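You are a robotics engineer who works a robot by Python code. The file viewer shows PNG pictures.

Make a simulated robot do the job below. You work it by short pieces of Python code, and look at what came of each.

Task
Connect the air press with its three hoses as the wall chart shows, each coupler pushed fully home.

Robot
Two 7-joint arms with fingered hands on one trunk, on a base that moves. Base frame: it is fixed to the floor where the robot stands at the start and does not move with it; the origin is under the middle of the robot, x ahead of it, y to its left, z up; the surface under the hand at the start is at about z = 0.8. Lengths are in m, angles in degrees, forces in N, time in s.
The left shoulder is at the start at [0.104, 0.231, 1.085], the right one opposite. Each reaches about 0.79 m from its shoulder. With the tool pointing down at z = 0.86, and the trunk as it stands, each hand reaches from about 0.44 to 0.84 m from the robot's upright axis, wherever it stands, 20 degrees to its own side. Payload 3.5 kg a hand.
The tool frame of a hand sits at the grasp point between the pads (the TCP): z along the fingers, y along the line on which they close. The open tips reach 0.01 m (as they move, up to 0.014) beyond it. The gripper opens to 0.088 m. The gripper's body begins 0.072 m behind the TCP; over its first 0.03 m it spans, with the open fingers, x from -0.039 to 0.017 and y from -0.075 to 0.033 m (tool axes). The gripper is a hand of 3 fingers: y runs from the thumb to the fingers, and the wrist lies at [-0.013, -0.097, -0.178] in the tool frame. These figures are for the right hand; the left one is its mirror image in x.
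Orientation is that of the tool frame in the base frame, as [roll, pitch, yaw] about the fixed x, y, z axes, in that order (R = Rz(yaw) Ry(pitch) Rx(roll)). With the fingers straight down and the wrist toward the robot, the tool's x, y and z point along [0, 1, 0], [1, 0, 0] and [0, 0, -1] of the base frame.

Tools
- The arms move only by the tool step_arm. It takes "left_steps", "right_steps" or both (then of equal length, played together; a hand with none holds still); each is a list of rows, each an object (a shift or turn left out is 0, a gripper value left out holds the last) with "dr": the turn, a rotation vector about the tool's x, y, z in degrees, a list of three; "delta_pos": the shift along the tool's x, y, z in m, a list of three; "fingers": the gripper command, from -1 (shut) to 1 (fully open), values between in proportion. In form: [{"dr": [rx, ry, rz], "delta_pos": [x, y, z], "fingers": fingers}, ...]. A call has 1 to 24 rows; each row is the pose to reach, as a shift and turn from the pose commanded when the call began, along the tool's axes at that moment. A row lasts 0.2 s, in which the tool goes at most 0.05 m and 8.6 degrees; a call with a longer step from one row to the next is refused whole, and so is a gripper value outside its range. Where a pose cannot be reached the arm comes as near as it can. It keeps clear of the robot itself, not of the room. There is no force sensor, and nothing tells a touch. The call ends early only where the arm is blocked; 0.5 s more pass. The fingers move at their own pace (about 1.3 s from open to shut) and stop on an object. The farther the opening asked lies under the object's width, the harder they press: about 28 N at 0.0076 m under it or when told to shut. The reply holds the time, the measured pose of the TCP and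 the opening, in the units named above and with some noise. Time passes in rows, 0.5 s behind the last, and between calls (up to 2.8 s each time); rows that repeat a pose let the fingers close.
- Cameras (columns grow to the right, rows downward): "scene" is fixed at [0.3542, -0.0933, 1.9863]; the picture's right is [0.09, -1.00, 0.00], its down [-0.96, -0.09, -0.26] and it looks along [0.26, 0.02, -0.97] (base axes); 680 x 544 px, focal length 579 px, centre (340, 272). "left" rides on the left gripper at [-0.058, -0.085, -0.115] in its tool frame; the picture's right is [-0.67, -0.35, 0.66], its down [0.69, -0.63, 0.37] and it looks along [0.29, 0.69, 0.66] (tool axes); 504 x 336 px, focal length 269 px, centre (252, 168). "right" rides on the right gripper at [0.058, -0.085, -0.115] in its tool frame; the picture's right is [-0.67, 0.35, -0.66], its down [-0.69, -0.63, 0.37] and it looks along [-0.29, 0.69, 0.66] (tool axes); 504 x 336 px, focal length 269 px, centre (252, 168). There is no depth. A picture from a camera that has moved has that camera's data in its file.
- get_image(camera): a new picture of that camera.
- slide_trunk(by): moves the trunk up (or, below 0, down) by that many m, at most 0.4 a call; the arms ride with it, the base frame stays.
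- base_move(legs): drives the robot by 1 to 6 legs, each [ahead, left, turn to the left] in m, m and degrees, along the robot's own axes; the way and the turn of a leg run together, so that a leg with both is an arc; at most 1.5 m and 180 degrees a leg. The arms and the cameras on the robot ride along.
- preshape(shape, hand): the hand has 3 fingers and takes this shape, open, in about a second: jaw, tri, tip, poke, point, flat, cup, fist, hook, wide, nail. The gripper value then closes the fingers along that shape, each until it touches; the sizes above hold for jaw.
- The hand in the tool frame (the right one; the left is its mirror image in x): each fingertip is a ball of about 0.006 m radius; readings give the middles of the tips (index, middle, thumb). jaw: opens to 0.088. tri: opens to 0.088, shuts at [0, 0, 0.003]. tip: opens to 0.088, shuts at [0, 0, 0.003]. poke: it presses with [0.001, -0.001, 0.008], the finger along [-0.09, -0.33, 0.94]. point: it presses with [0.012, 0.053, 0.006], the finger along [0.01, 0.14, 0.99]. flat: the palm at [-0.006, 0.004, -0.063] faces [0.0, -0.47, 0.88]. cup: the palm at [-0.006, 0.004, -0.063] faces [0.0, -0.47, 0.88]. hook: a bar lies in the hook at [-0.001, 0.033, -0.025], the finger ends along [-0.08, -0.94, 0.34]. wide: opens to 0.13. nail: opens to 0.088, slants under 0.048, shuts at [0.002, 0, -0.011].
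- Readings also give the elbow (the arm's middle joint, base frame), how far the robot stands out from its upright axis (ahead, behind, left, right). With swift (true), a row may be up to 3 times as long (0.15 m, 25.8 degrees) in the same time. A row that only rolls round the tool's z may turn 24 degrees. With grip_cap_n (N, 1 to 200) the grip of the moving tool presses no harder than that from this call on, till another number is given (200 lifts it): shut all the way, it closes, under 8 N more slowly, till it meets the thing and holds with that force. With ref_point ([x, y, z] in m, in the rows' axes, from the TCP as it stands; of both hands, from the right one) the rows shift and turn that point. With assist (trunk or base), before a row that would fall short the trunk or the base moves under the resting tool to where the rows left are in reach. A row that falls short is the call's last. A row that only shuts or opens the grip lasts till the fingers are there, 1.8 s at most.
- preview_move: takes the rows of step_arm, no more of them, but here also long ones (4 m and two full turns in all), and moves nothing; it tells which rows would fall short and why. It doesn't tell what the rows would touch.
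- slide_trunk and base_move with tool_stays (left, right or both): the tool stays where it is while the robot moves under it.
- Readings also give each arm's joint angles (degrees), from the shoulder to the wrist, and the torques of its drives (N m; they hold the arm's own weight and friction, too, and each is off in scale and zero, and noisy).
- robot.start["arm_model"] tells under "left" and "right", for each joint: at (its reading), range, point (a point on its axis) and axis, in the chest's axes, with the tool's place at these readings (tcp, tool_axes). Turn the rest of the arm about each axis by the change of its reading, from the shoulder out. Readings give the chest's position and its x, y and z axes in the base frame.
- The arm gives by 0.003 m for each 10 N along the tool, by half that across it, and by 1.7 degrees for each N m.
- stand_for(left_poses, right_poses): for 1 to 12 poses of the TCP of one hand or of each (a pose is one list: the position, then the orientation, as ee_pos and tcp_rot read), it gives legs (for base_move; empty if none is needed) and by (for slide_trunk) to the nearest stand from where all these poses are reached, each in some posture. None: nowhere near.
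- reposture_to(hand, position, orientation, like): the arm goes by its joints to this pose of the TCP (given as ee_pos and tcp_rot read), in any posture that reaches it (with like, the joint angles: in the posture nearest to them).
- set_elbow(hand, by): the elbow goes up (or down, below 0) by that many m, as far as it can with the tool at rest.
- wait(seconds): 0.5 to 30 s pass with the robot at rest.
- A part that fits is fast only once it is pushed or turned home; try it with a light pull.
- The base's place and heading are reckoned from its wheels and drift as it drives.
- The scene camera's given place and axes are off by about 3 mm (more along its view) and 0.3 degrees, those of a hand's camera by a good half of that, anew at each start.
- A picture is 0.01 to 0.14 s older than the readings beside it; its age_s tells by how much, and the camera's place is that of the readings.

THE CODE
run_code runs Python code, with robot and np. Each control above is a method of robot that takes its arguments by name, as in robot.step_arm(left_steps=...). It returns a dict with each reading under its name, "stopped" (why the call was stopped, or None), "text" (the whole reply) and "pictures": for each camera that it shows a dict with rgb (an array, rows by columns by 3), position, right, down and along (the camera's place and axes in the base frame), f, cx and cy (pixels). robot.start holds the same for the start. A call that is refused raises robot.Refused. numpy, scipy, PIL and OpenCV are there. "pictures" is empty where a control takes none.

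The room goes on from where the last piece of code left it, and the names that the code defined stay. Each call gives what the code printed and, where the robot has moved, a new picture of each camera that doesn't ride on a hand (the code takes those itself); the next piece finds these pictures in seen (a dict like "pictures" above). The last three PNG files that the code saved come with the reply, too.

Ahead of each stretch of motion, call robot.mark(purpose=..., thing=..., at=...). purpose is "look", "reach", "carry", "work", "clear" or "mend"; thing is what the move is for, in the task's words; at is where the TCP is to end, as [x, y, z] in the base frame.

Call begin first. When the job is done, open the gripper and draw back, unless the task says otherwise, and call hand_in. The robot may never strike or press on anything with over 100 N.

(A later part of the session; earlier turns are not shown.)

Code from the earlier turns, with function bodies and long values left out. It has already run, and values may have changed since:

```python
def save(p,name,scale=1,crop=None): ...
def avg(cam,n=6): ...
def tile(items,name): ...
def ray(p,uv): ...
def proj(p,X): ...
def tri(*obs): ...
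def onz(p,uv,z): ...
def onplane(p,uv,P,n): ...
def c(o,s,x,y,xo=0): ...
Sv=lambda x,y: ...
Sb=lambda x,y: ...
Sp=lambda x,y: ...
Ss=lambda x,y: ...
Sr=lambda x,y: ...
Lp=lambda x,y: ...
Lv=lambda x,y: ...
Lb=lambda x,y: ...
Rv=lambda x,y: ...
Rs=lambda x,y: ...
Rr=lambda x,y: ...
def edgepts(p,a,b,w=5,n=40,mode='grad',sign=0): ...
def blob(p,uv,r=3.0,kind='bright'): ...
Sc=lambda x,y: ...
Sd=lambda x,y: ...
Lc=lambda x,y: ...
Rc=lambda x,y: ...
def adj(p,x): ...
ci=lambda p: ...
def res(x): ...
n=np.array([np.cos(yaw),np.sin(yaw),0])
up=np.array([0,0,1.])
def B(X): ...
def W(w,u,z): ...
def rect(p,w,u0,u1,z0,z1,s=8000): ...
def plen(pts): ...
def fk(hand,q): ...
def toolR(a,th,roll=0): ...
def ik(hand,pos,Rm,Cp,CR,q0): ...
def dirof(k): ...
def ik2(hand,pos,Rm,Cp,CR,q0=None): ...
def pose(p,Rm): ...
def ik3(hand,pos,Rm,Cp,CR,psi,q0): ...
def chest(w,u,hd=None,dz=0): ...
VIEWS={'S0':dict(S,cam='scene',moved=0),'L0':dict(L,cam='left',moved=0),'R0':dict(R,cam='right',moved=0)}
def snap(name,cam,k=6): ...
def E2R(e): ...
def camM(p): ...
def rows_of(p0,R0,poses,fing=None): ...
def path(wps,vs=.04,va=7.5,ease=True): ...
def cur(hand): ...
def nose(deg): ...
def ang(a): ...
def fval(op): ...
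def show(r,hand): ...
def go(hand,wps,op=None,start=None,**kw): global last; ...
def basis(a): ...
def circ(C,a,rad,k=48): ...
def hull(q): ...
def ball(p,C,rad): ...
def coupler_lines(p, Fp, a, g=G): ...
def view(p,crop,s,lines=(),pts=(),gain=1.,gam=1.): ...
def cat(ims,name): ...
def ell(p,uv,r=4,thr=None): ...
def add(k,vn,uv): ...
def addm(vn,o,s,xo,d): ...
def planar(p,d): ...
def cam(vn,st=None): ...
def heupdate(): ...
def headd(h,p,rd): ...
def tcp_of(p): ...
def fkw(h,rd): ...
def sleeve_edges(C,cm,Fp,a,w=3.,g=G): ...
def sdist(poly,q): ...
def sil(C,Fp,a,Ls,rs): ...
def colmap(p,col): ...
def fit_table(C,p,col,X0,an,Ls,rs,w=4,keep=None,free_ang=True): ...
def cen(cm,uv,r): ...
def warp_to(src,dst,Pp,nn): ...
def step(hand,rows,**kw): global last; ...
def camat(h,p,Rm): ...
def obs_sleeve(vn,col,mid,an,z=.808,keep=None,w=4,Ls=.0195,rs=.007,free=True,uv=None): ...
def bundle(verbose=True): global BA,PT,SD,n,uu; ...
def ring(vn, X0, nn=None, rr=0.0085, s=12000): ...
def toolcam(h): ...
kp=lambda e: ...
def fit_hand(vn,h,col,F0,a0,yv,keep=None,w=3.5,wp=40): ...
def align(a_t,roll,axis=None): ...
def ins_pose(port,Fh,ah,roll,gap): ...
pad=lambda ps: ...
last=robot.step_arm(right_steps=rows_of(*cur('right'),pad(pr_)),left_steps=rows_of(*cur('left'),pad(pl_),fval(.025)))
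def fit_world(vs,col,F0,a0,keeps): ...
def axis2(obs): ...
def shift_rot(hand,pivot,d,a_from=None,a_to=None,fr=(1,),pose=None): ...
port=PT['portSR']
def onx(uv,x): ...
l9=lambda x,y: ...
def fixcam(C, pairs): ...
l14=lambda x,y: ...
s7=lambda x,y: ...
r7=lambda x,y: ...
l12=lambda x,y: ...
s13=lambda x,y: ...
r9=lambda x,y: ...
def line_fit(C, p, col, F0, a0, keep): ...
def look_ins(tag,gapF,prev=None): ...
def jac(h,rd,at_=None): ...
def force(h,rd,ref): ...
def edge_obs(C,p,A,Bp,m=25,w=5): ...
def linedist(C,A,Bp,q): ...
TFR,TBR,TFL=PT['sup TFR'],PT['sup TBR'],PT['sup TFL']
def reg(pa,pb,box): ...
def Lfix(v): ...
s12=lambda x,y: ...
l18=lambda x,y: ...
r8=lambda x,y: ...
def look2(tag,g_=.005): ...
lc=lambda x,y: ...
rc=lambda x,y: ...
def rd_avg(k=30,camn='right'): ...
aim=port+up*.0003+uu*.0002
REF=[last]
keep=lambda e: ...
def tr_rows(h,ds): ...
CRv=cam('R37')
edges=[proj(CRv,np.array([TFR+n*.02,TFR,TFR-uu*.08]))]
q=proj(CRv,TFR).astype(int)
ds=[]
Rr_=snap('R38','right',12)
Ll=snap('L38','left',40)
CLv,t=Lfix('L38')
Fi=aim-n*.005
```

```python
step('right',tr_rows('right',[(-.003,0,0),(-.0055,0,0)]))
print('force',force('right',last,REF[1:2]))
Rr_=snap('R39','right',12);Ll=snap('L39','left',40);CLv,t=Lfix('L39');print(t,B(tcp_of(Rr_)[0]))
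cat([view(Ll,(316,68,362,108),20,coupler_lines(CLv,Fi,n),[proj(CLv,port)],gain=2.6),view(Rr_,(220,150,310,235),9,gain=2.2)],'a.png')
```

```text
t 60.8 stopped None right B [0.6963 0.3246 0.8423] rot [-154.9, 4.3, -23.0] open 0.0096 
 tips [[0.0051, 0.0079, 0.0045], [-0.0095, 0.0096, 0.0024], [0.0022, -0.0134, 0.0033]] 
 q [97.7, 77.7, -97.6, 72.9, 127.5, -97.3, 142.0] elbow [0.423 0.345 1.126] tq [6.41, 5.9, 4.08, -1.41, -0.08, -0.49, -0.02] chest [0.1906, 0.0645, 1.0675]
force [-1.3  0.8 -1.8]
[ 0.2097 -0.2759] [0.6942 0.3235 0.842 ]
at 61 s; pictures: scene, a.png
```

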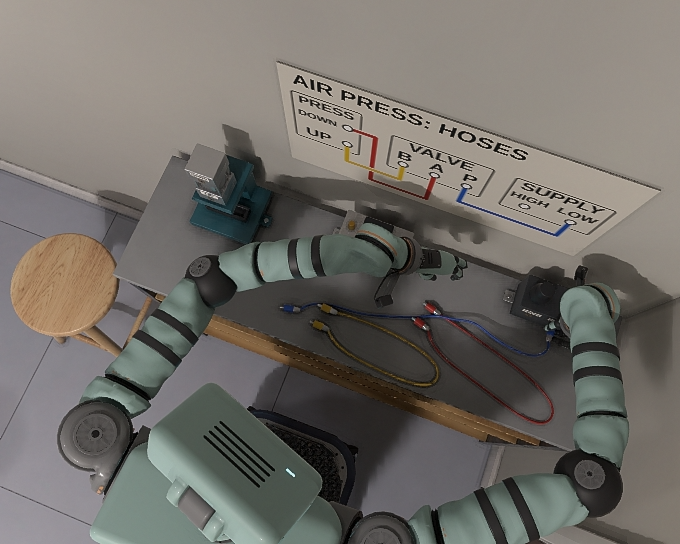

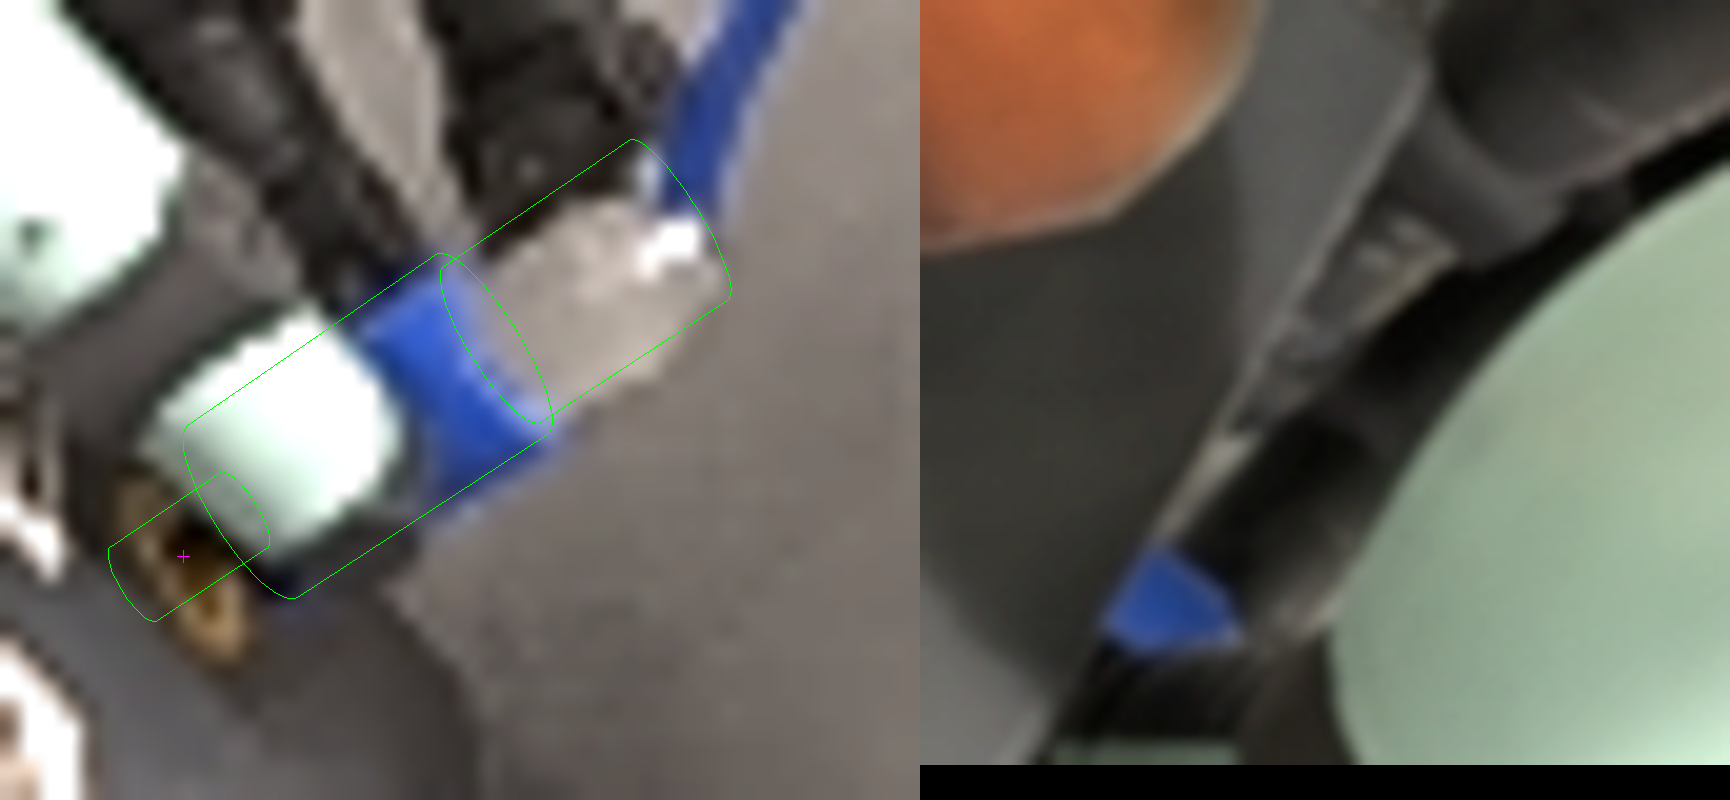

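```python
step('right',tr_rows('right',[(-.002,0,0)]))
print('force',force('right',last,REF[1:2]))
Rr_=snap('R40','right',12);Ll=snap('L40','left',40);CLv,t=Lfix('L40');print(t,B(tcp_of(Rr_)[0]))
cat([view(Ll,(316,68,362,108),20,coupler_lines(CLv,Fi,n),[proj(CLv,port)],gain=2.6),view(Rr_,(220,150,310,235),9,gain=2.2)],'a.png')
```

```text
t 61.3 stopped None right B [0.6954 0.3236 0.8424] rot [-154.9, 4.3, -23.0] open 0.0097 
 tips [[0.0054, 0.0079, 0.0032], [-0.0095, 0.0096, 0.0024], [0.0033, -0.0135, 0.003]] 
 q [97.7, 78.1, -97.6, 73.5, 127.4, -97.2, 142.1] elbow [0.417 0.347 1.124] tq [6.41, 6.76, 3.64, -1.54, -0.13, -0.94, -0.02] chest [0.1911, 0.0645, 1.0674]
force [-3.6  1.7 -0.4]
[ 0.2486 -0.3043] [0.6926 0.324  0.8418]
at 61 s; pictures: scene, a.png
```

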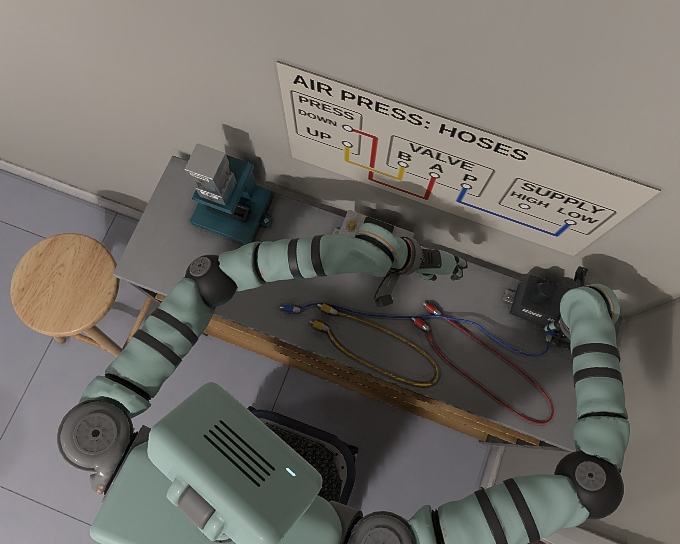

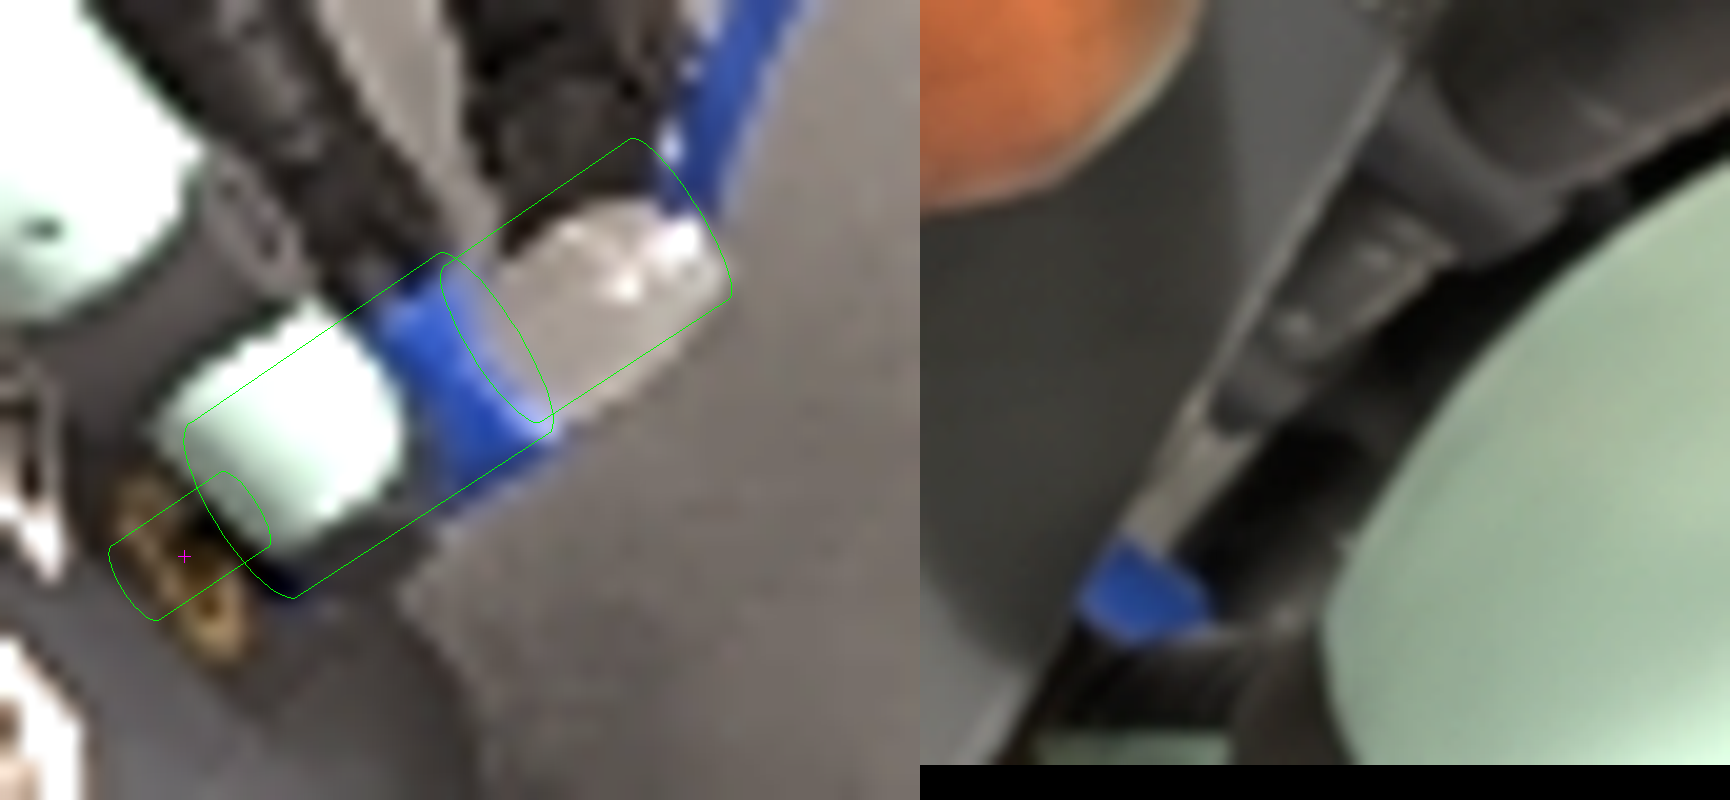

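```python
T0=np.array([-.002,-.001,.003])
p0,R0_=cur('right')
offR=np.array(last['right_ee_pos'])-tcp_of(VIEWS['R40'])[0];print('reading - cam pose',B(offR))
print(B(np.array(last['chest position'])))
am=robot.start['arm_model']['right']
Cp=np.array(last['chest position']);CRm=np.array(last['chest axes']).T
def shoulder(h):
    am=robot.start['arm_model'][h]
    return am
print(type(am),am if len(str(am))<1500 else str(am)[:1500])
for roll in (0,13,26):
    R2=toolR(n,65,roll);p2=aim-n*.0295-R2@T0
    ps=path([(p0,R0_),(p2,R2)],va=8.3)
    pv=robot.preview_move(right_steps=rows_of(p0,R0_,ps))
    print(roll,len(ps),B(p2),'wrist',B(p2+R2@[-.013,-.097,-.178]),'cam',B(camat('right',p2,R2)['position']),pv['text'][:300])
```

```text
reading - cam pose [ 0.0028 -0.0004  0.0006]
[ 0.1667 -0.1135  1.0674]
<class 'dict'> {'at': [128.77, 83.39, -56.88, 90.15, 145.05, -135.15, 88.67], 'range': [[-66.0, 170.0], [-23.0, 147.0], [-147.0, 147.0], [2.0, 144.0], [-164.0, 164.0], [-164.0, 164.0], [-172.0, 172.0]], 'point': [[0.0356, -0.1724, 0.0006], [0.051, -0.2302, 0.0316], [0.0793, -0.3024, 0.078], [0.1524, -0.4538, 0.2083], [0.1845, -0.4226, 0.2932], [0.2334, -0.3073, 0.4419], [0.2764, -0.3074, 0.4075]], 'axis': [[-0.0013, -0.9552, 0.2961], [0.629, -0.2309, -0.7423], [0.3125, -0.7992, 0.5134], [-0.9158, -0.1098, 0.3864], [0.2517, 0.593, 0.7649], [0.9312, -0.0212, 0.364], [0.7812, -0.0007, -0.6243]], 'slides': [False, False, False, False, False, False, False], 'tcp': [0.3714, -0.2947, 0.2936], 'tool_axes': [[0.001, 1.0, 0.0002], [0.9687, -0.001, 0.2481], [0.2481, -0.0001, -0.9687]]}
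0 10 [0.6812 0.3236 0.8447] wrist [0.5144 0.2266 0.9081] cam [0.6002 0.236  0.9467] every row is in reach
right fingertips at the last pose, as now bent (base frame): [[0.569, -0.505, 0.849], [0.562, -0.505, 0.836], [0.574, -0.484, 0.847]]
13 10 [0.6812 0.3243 0.8444] wrist [0.5144 0.2441 0.928 ] cam [0.6002 0.2619 0.9635] every row is in reach
right fingertips at the last pose, as now bent (base frame): [[0.569, -0.506, 0.846], [0.562, -0.503, 0.834], [0.573, -0.485, 0.849]]
26 10 [0.6812 0.3249 0.8439] wrist [0.5144 0.2655 0.9435] cam [0.6002 0.2909 0.974 ] every row is in reach
right fingertips at the last pose, as now bent (base frame): [[0.568, -0.506, 0.844], [0.563, -0.501, 0.832], [0.573, -0.487, 0.852]]
at 61 s; pictures: scene
```

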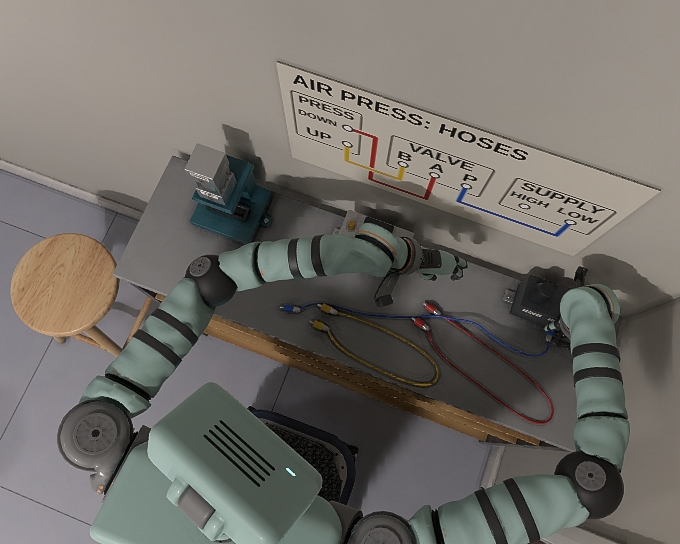

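```python
def chest(): return np.array(last['chest position']),np.array(last['chest axes']).T
Cp,CRm=chest();q0=np.array(last['right_joint angles'])
for roll in (13,26):
  for th in (30,50,65):
    R2=toolR(n,th,roll);p2=aim-n*.0295-R2@T0
    for psi in (40,70,100):
        qq,err,el,mg=ik3('right',p2,R2,Cp,CRm,psi,q0)
        print(roll,th,psi,qq.round(0),round(err,2),B(el).round(3),round(mg))
```

```text
13 30 40 [  32.   45.    7.  107.   65. -132.  156.] 0.0 [0.341 0.322 0.867] 16
13 30 70 [  33.   69.  -12.  107.   75. -114.  168.] 0.0 [0.329 0.387 0.959] 4
13 30 100 [ 57.  89. -53. 108.  79. -90. 174.] 0.0 [0.34  0.402 1.073] -2
13 50 40 [  21.   41.    9.  116.   40. -107.  155.] 0.0 [0.29  0.317 0.838] 17
13 50 70 [ 21.  66.  -8. 116.  50. -99. 176.] 0.0 [0.287 0.39  0.933] -4
13 50 100 [ 40.  89. -42. 117.  53. -85. 195.] 0.0 [0.312 0.412 1.05 ] -23
13 65 40 [ 15.  38.   7. 118.  21. -88. 159.] 0.0 [0.256 0.306 0.82 ] 13
13 65 70 [ 15.  63. -10. 118.  28. -89. 187.] 0.0 [0.265 0.385 0.913] -15
13 65 100 [ 33.  86. -42. 119.  33. -86. 213.] 0.0 [0.304 0.412 1.027] -41
26 30 40 [  31.   48.   12.  103.   77. -128.  156.] 0.0 [0.336 0.334 0.877] 16
26 30 70 [  30.   70.   -7.  103.   83. -104.  162.] 0.0 [0.316 0.394 0.966] 10
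26 30 100 [ 50.  92. -45. 104.  87. -77. 164.] 0.0 [0.322 0.408 1.077] 8
26 50 40 [  21.   43.   14.  113.   54. -105.  158.] 0.0 [0.288 0.326 0.845] 14
26 50 70 [ 18.  67.  -2. 113.  59. -90. 174.] 0.0 [0.276 0.396 0.94 ] -2
26 50 100 [ 32.  91. -32. 114.  59. -71. 189.] 0.0 [0.294 0.417 1.056] -17
26 65 40 [ 15.  39.  11. 117.  34. -89. 164.] 0.0 [0.257 0.314 0.826] 8
26 65 70 [ 13.  64.  -4. 117.  38. -83. 188.] 0.0 [0.257 0.391 0.921] -16
26 65 100 [ 27.  88. -33. 118.  38. -74. 212.] 0.0 [0.289 0.417 1.036] -40
at 61 s; pictures: none, as the robot has not moved
```

```python
HP=np.array([[-.039,.033,-.072],[-.039,.033,-.102],[-.039,-.075,-.072],[-.039,-.075,-.102],[-.024,.05,-.055],[-.02,.036,-.02],[-.016,.025,.003],[-.06,-.097,-.178]])
for roll in (26,38,50):
  for th in (55,65):
    R2=toolR(n,th,roll);p2=aim-n*.0295-R2@T0
    print('low',(p2+HP@R2.T)[:,2].round(3))
    for psi in (55,70,90):
        qq,err,el,mg=ik3('right',p2,R2,Cp,CRm,psi,q0)
        print(roll,th,psi,qq.round(0),round(err,2),B(el).round(3),round(mg))
```

```text
low [0.838 0.854 0.885 0.901 0.833 0.824 0.82  0.934]
26 55 55 [ 17.  54.   6. 115.  51. -94. 169.] 0.0 [0.269 0.364 0.882] 3
26 55 70 [ 16.  66.  -2. 115.  53. -87. 178.] 0.0 [0.269 0.395 0.934] -6
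26 55 90 [ 21.  82. -18. 115.  53. -77. 190.] 0.0 [0.28  0.416 1.011] -18
low [0.825 0.836 0.872 0.884 0.823 0.819 0.819 0.905]
26 65 55 [ 13.  51.   4. 117.  37. -87. 176.] 0.0 [0.253 0.358 0.869] -4
26 65 70 [ 13.  64.  -4. 117.  38. -83. 188.] 0.0 [0.257 0.391 0.921] -16
26 65 90 [ 19.  80. -20. 118.  39. -77. 204.] 0.0 [0.275 0.415 0.997] -32
low [0.831 0.844 0.897 0.911 0.822 0.818 0.817 0.945]
38 55 55 [ 15.  55.  10. 112.  61. -89. 169.] 0.0 [0.263 0.369 0.887] 3
38 55 70 [ 14.  67.   2. 112.  62. -79. 176.] 0.0 [0.259 0.399 0.939] -4
38 55 90 [ 16.  83. -12. 112.  61. -66. 186.] 0.0 [0.268 0.419 1.014] -14
low [0.819 0.829 0.886 0.896 0.814 0.814 0.816 0.92 ]
38 65 55 [ 12.  52.   8. 116.  48. -83. 177.] 0.0 [0.248 0.362 0.874] -5
38 65 70 [ 11.  65.   0. 116.  48. -76. 187.] 0.0 [0.249 0.395 0.926] -15
38 65 90 [ 14.  81. -14. 116.  46. -66. 202.] 0.0 [0.263 0.418 1.002] -30
low [0.824 0.835 0.906 0.918 0.812 0.812 0.814 0.951]
50 55 55 [ 14.  56.  13. 109.  72. -84. 167.] 0.0 [0.257 0.373 0.891] 5
50 55 70 [ 11.  67.   6. 108.  72. -72. 172.] 0.0 [0.252 0.401 0.941] 0
50 55 90 [ 12.  83.  -7. 108.  71. -56. 178.] 0.0 [0.258 0.421 1.015] -6
low [0.814 0.823 0.897 0.905 0.805 0.809 0.814 0.931]
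50 65 55 [ 11.  53.  11. 113.  58. -79. 177.] 0.0 [0.244 0.366 0.879] -5
50 65 70 [  9.  65.   4. 113.  57. -69. 185.] 0.0 [0.242 0.397 0.93 ] -13
50 65 90 [ 10.  81.  -8. 113.  54. -56. 198.] 0.0 [0.252 0.42  1.005] -26
at 61 s; pictures: none, as the robot has not moved
```

```python
R2=toolR(nose(3),58,20);p2=aim-n*.0285-R2@T0
robot.mark(purpose='reach',thing='tail of the blue hose coupler in SUPPLY LOW',at=[float(v) for v in p2])
p0,R0_=cur('right')
ps=[(p0+n*.001,R0_)]+path([(p0+n*.001,R0_),(p2,R2)],va=8)
rows=rows_of(p0,R0_,ps,fval(.030))
pv=robot.preview_move(right_steps=rows);print(pv['text'][:150])
if 'every row' in pv['text']:
    step('right',rows)
    Rr_=snap('R41','right',12);Ll=snap('L41','left',40);CLv,t=Lfix('L41');print(t,B(tcp_of(Rr_)[0]))
    cat([view(Ll,(316,60,372,108),14,coupler_lines(CLv,Fi,n),[proj(CLv,port)],gain=2.6),view(Rr_,(170,140,290,250),7,coupler_lines(cam('R41'),Fi,n),gain=2.2)],'a.png')
```

```text
every row is in reach
right fingertips at the last pose, as now bent (base frame): [[0.571, -0.506, 0.845], [0.563, -0.503, 0.833], [0.574, -0.486, 0.
t 65.3 stopped None right B [0.6802 0.3255 0.8449] rot [-145.8, -52.8, -41.0] open 0.0272 
 tips [[0.0049, 0.0211, 0.0041], [-0.0094, 0.0205, 0.003], [0.0002, -0.022, 0.0031]] 
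 q [17.3, 36.7, 15.1, 117.8, 38.8, -95.8, 150.6] elbow [0.266 0.305 0.822] tq [3.1, 8.22, 3.44, 4.46, 0.01, -0.12, -0.02] chest [0.1892, 0.0648, 1.0664]
[0.0478 0.2015] [0.6776 0.3257 0.8428]
at 65 s; pictures: scene, a.png
```

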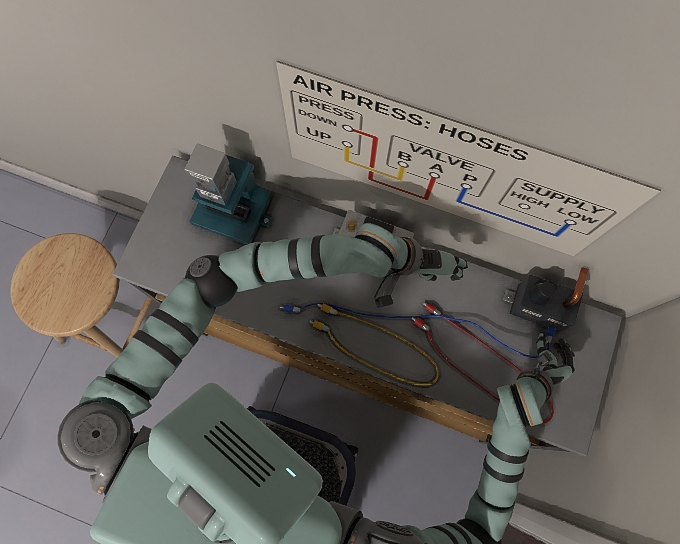

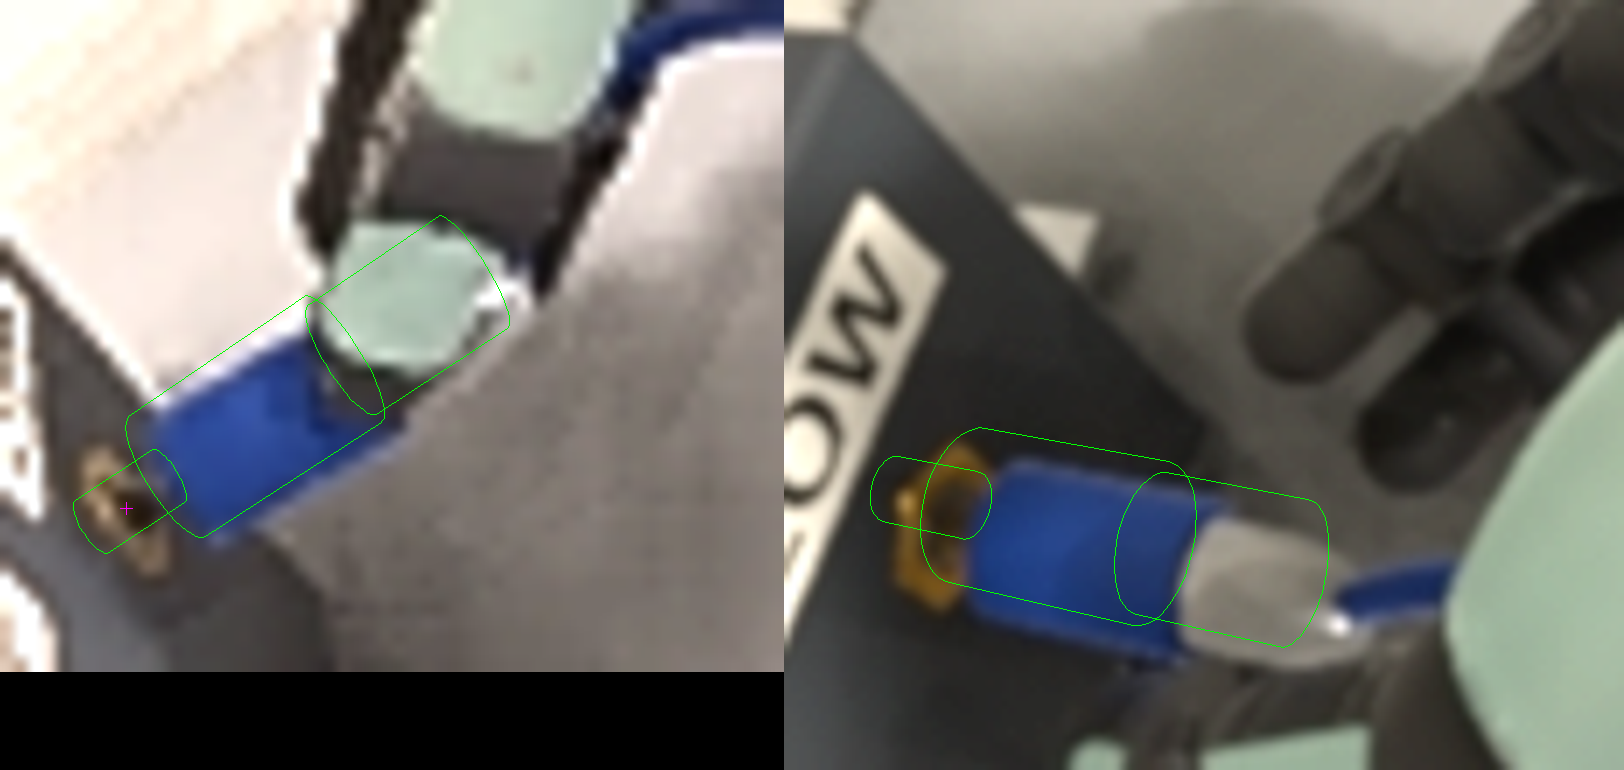

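```python
o=(170,140);CRv=cam('R41')
CRf=fixcam(CRv,[(port,c(o,7,948,528,784)),(TFR,c(o,7,857,38,784)),(PT['sup BFR'],c(o,7,1228,440,784))])
Fx,ax,e=line_fit(CRf,VIEWS['R41'],'b',aim-n*.006-up*.001,(n+up*.06)/np.linalg.norm(n+up*.06),None)
Fl,al,el=line_fit(CLv,VIEWS['L41'],'b',aim-n*.006-up*.001,(n+up*.06)/np.linalg.norm(n+up*.06),lambda e:e[:,0]+e[:,1]*-.7<338-.7*86)
a_,f_=axis2([(CRf,proj(CRf,Fx),proj(CRf,Fx-ax*.02)),(CLv,proj(CLv,Fl),proj(CLv,Fl-al*.02))])
print('axis',B(a_),ang(a_),np.degrees(np.arcsin(a_[2])),B(Fx),B(Fl))
for w_ in (.682,.7065,.7125):print(B(f_(w_)-port))
# tool pose that goes with the fixed camera
def tool_of_cam(C,h):
    T=toolcam(h);Rt=camM(C)@camM(T).T;return C['position']-Rt@T['position'],Rt
pt,Rt=tool_of_cam(CRf,'right');print(B(pt))
Fc=f_(.7065);print('tail grip pt in tool',Rt.T@(Fc-a_*.0235-pt),Rt.T@a_)
tp=np.array(last['right_fingertips'])
cat([view(VIEWS['L41'],(316,60,372,108),14,coupler_lines(CLv,Fc,a_),[proj(CLv,pt+Rt@v) for v in tp],gain=2.6),view(VIEWS['R41'],(170,140,290,270),7,coupler_lines(CRf,Fc,a_),[proj(CRf,pt+Rt@v) for v in tp],gain=2.2)],'a.png')
```

```text
cam fix mm [-2.4 -2.1  0.8] [ 0.25 -0.23 -0.16] res [ 1.4  0.5 -0.6 -0.  -1.2 -0.8]
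axis [ 0.996  -0.0199  0.0876] 1.1469263552905848 5.024584187048065 [0.7072 0.3229 0.8407] [0.7063 0.3225 0.8403]
[-0.0305  0.0011 -0.0034]
[-0.006   0.0006 -0.0013]
[-0.      0.0005 -0.0008]
[0.6809 0.3276 0.8444]
tail grip pt in tool [-0.005  -0.0015  0.006 ] [0.6072 0.0058 0.7945]
at 65 s; pictures: a.png
```

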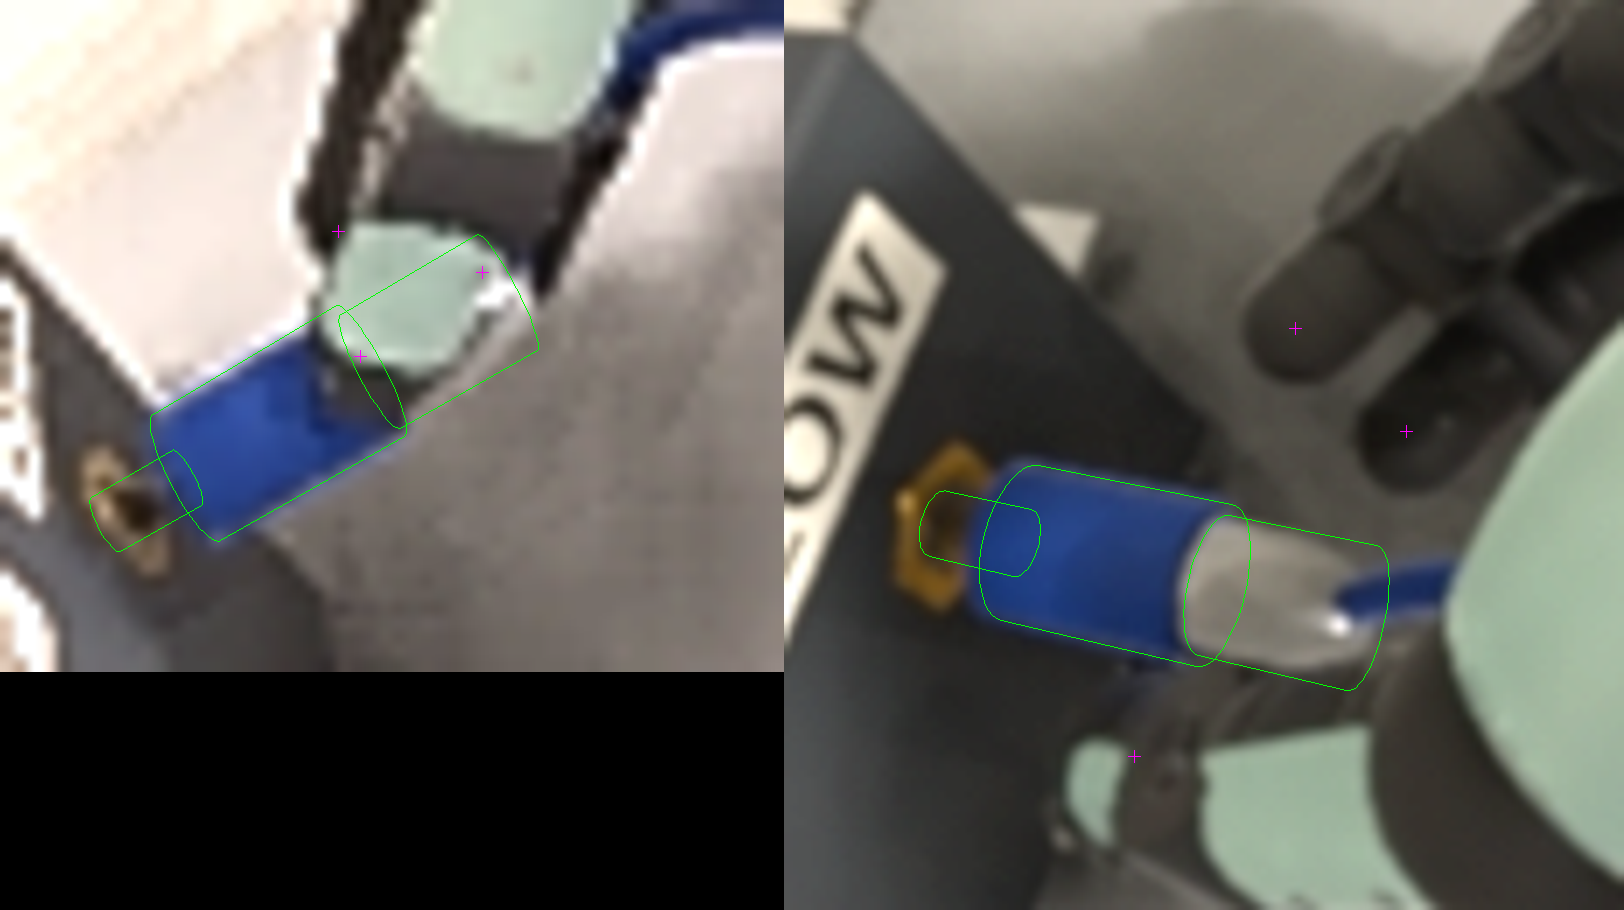

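```python
robot.mark(purpose='work',thing='blue hose coupler home in SUPPLY LOW',at=[float(v) for v in p2+n*.006])
REF=[last]
d1=[-.0038,-.0005,.0036]
step('right',[{'delta_pos':d1},{'delta_pos':d1,'fingers':-1},{'delta_pos':d1,'fingers':-1}],grip_cap_n=20)
print('force',force('right',last,REF))
Rr_=snap('R42','right',8);Ll=snap('L42','left',24);CLv,t=Lfix('L42')
cat([view(Ll,(316,60,372,108),14,coupler_lines(CLv,Fi,n),[proj(CLv,port)],gain=2.6),view(Rr_,(170,140,290,250),7,gain=2.2)],'a.png')
if last['right_opening']>.005:
    step('right',tr_rows('right',[(.001,-.0006,.0026),(.005,-.0006,.0026),(.009,-.0006,.0026)]))
    print('force',force('right',last,REF))
    Rr_=snap('R43','right',8);Ll=snap('L43','left',24);CLv,t=Lfix('L43')
    cat([view(Ll,(316,60,372,108),14,coupler_lines(CLv,Fi,n),[proj(CLv,port)],gain=2.6),view(Rr_,(170,140,290,250),7,gain=2.2)],'b.png')
```

```text
t 67.4 stopped None right B [0.6803 0.3246 0.8408] rot [-145.6, -52.9, -41.3] open 0.0026 
 tips [[0.0047, 0.0074, 0.0028], [-0.0084, 0.0071, 0.004], [0.0, -0.0094, 0.0036]] 
 q [17.1, 36.2, 14.6, 117.6, 37.7, -95.0, 150.6] elbow [0.263 0.304 0.82 ] tq [3.2, 8.28, 2.99, 4.92, 0.16, 0.49, -0.02] chest [0.189, 0.0647, 1.0664]
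force [ 3.4 -1.1  0.3]
at 67 s; pictures: scene, a.png
```

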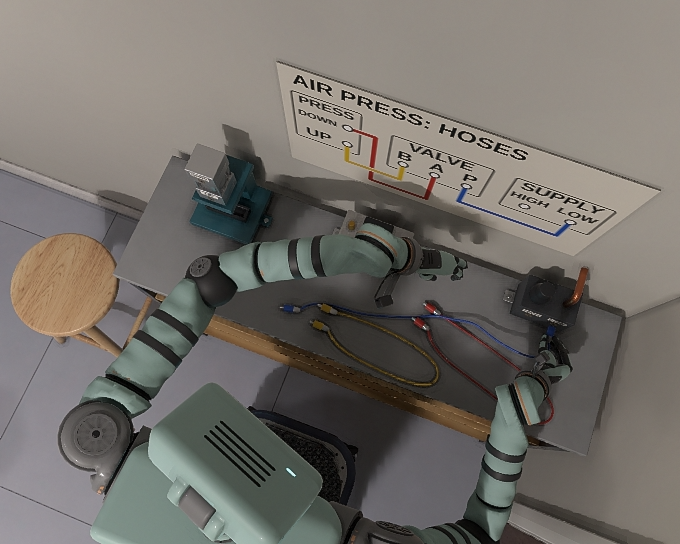

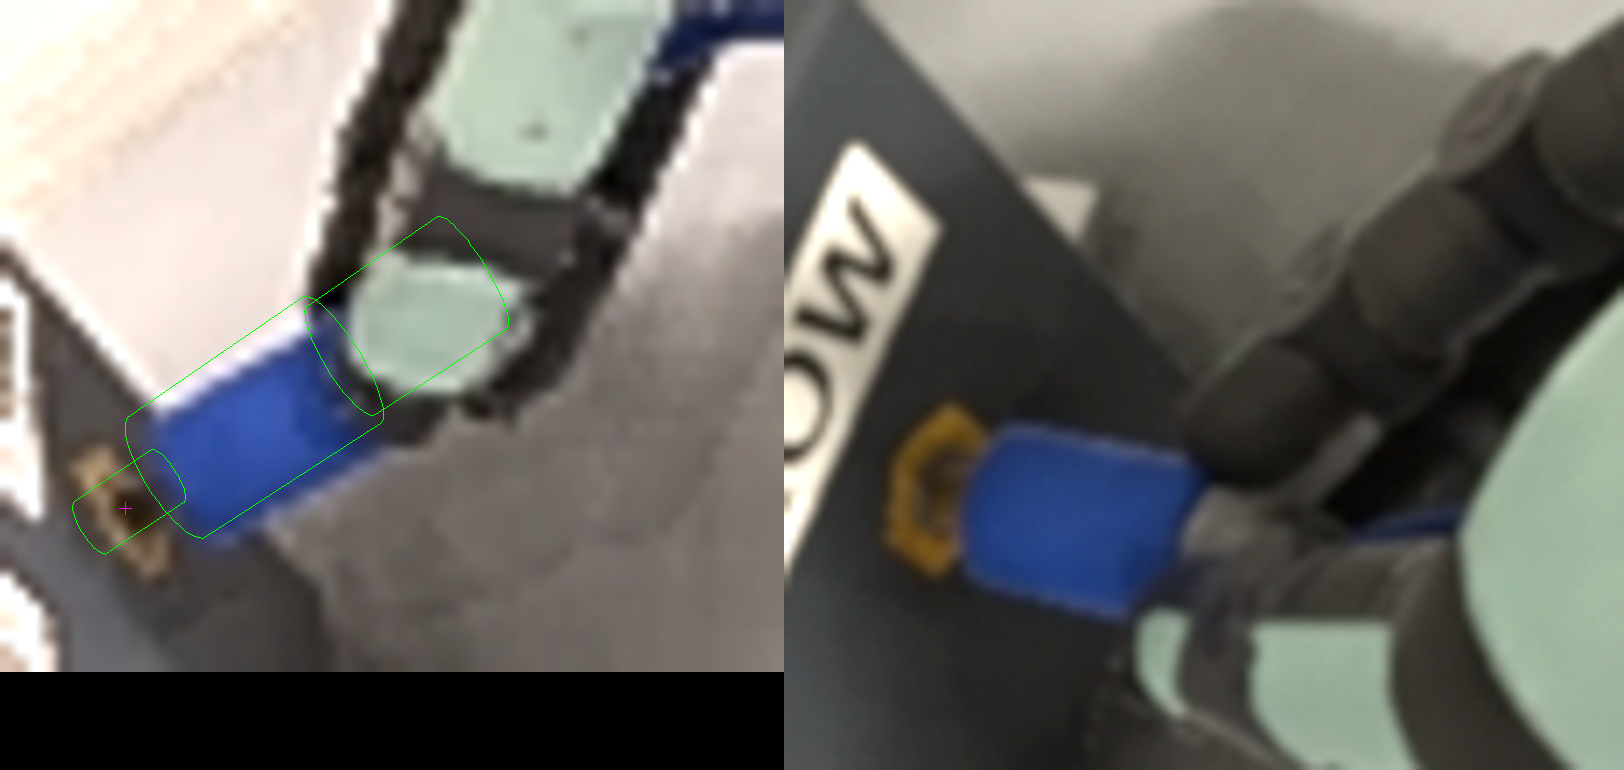

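```python
step('right',tr_rows('right',[(.001,-.0003,.0028),(.005,-.0003,.0028),(.009,-.0003,.0028)]))
print('force',force('right',last,REF))
Rr_=snap('R43','right',8);Ll=snap('L43','left',24);CLv,t=Lfix('L43')
cat([view(Ll,(316,60,372,108),14,coupler_lines(CLv,Fi,n),[proj(CLv,port)],gain=2.6),view(Rr_,(170,140,290,250),7,gain=2.2)],'b.png')
```

```text
t 68.4 stopped None right B [0.6879 0.3256 0.844 ] rot [-145.9, -52.8, -41.3] open 0.0006 
 tips [[0.006, 0.0069, 0.0028], [-0.0104, 0.0066, 0.0041], [0.0003, -0.0064, 0.0023]] 
 q [18.8, 36.3, 14.3, 116.2, 37.8, -95.7, 150.5] elbow [0.273 0.301 0.819] tq [5.55, 7.76, 2.02, 5.49, 0.4, 1.94, 0.03] chest [0.1894, 0.0642, 1.0663]
force [14.7 -2.4  0.6]
at 68 s; pictures: scene, b.png
```

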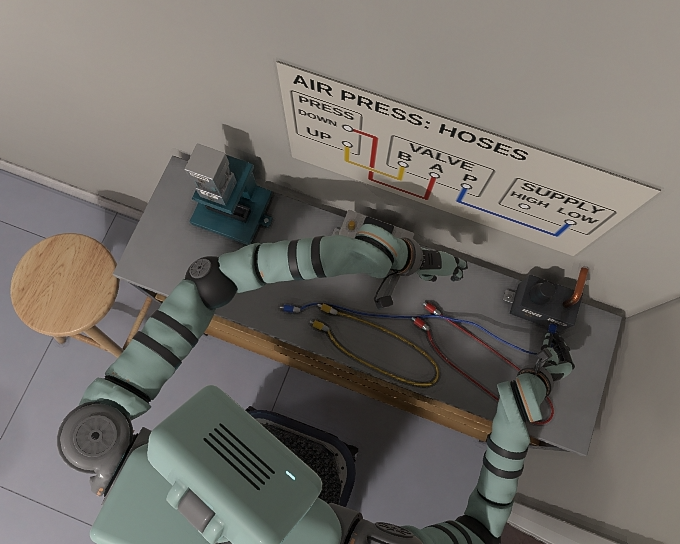

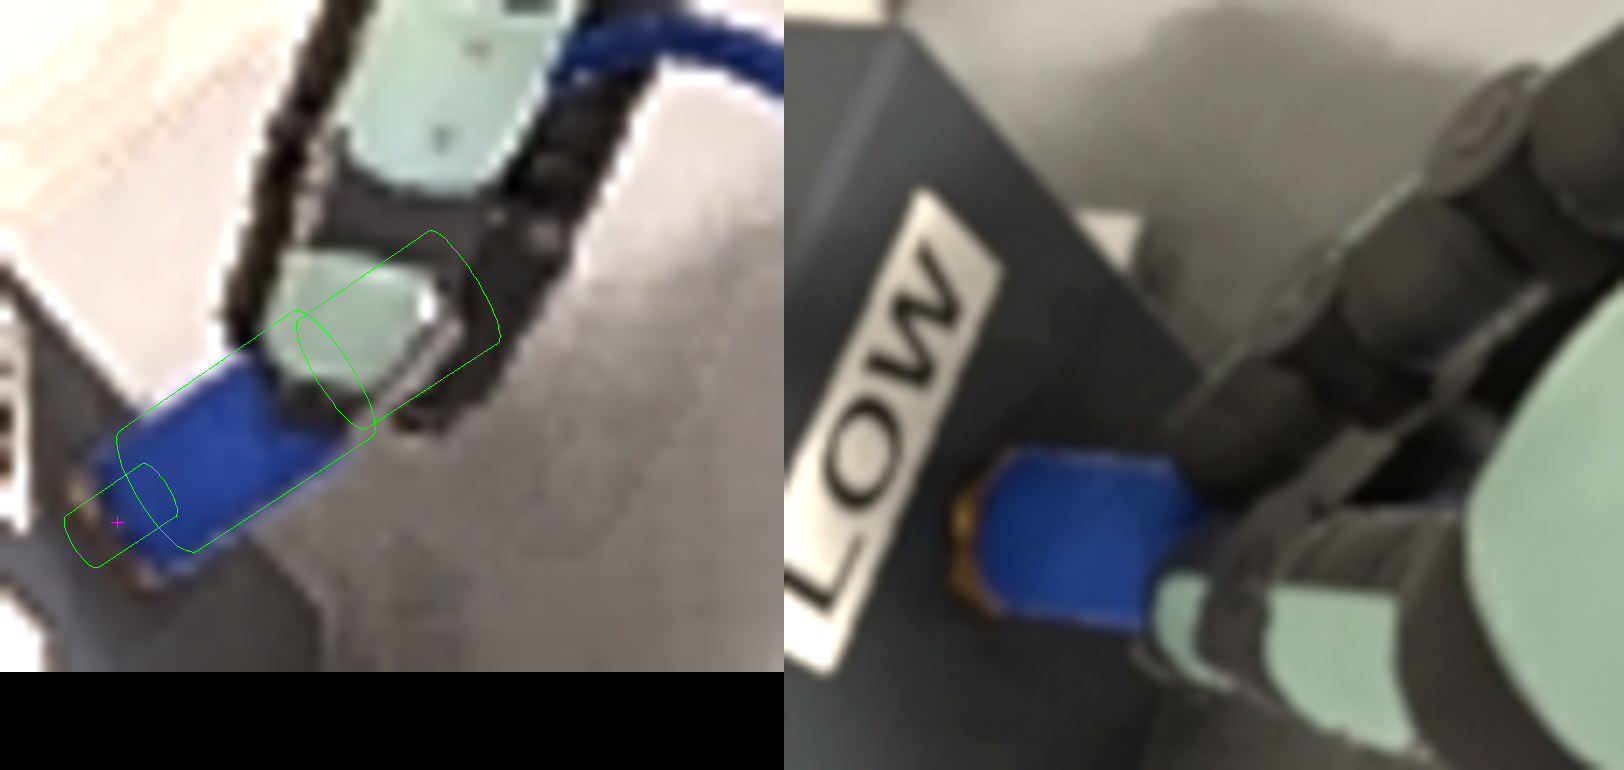

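```python
step('right',tr_rows('right',[(.002,-.0012,.0005),(.004,-.0015,.0007)]))
print('force',force('right',last,REF))
Rr_=snap('R44','right',8);Ll=snap('L44','left',24);CLv,t=Lfix('L44')
cat([view(Ll,(316,60,372,108),14,coupler_lines(CLv,port,n),[proj(CLv,port)],gain=2.6),view(Rr_,(170,140,290,250),7,gain=2.2)],'b.png')
```

```text
t 69.2 stopped None right B [0.6884 0.3259 0.8452] rot [-145.8, -52.8, -41.4] open 0.0008 
 tips [[0.0057, 0.005, 0.003], [-0.0097, 0.0084, 0.0041], [0.0003, -0.0064, 0.0023]] 
 q [19.4, 36.1, 14.1, 115.9, 37.6, -96.0, 150.6] elbow [0.278 0.3   0.818] tq [7.03, 7.86, 1.65, 4.84, 0.54, 2.68, 0.0] chest [0.1871, 0.0651, 1.0664]
force [22.9 -2.1 -0.6]
at 69 s; pictures: scene, b.png
```

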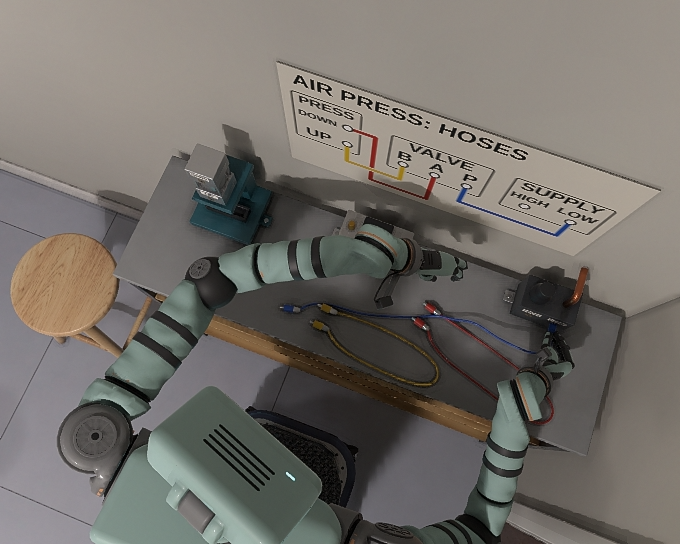

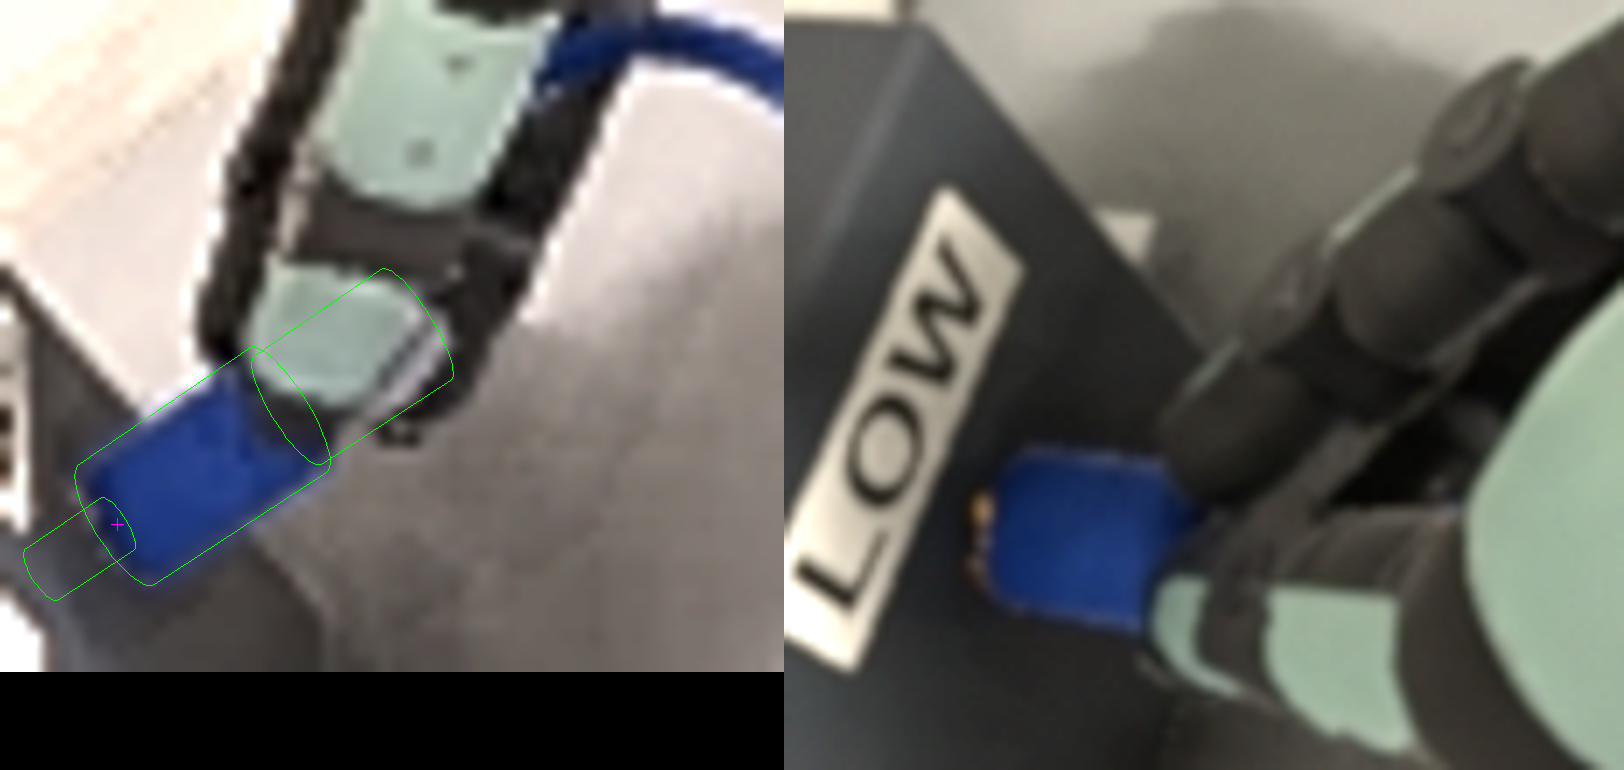

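```python
step('right',tr_rows('right',[(.0025,0,0)]))
print('force',force('right',last,REF))
Rr_=snap('R45','right',8);Ll=snap('L45','left',24);CLv,t=Lfix('L45')
cat([view(Ll,(316,60,372,108),14,coupler_lines(CLv,port,n),[proj(CLv,port)],gain=2.6),view(Rr_,(170,140,290,250),7,gain=2.2)],'b.png')
print('label',reg(VIEWS['R44'],VIEWS['R45'],(172,180,198,230)),'sleeve',reg(VIEWS['R44'],VIEWS['R45'],(198,200,222,232)))
```

```text
t 69.8 stopped None right B [0.6913 0.3243 0.8458] rot [-145.9, -52.9, -41.3] open 0.0012 
 tips [[0.0073, 0.0051, 0.0038], [-0.0097, 0.0084, 0.0041], [-0.0006, -0.0072, 0.002]] 
 q [19.9, 36.1, 14.0, 115.5, 37.5, -96.0, 150.5] elbow [0.282 0.299 0.821] tq [6.2, 6.82, 1.04, 4.13, 0.65, 2.45, -0.04] chest [0.1869, 0.0655, 1.0665]
force [23.  -2.  -2.8]
label [6.2373 0.6839] sleeve [2.5514 0.7998]
at 70 s; pictures: scene, b.png
```

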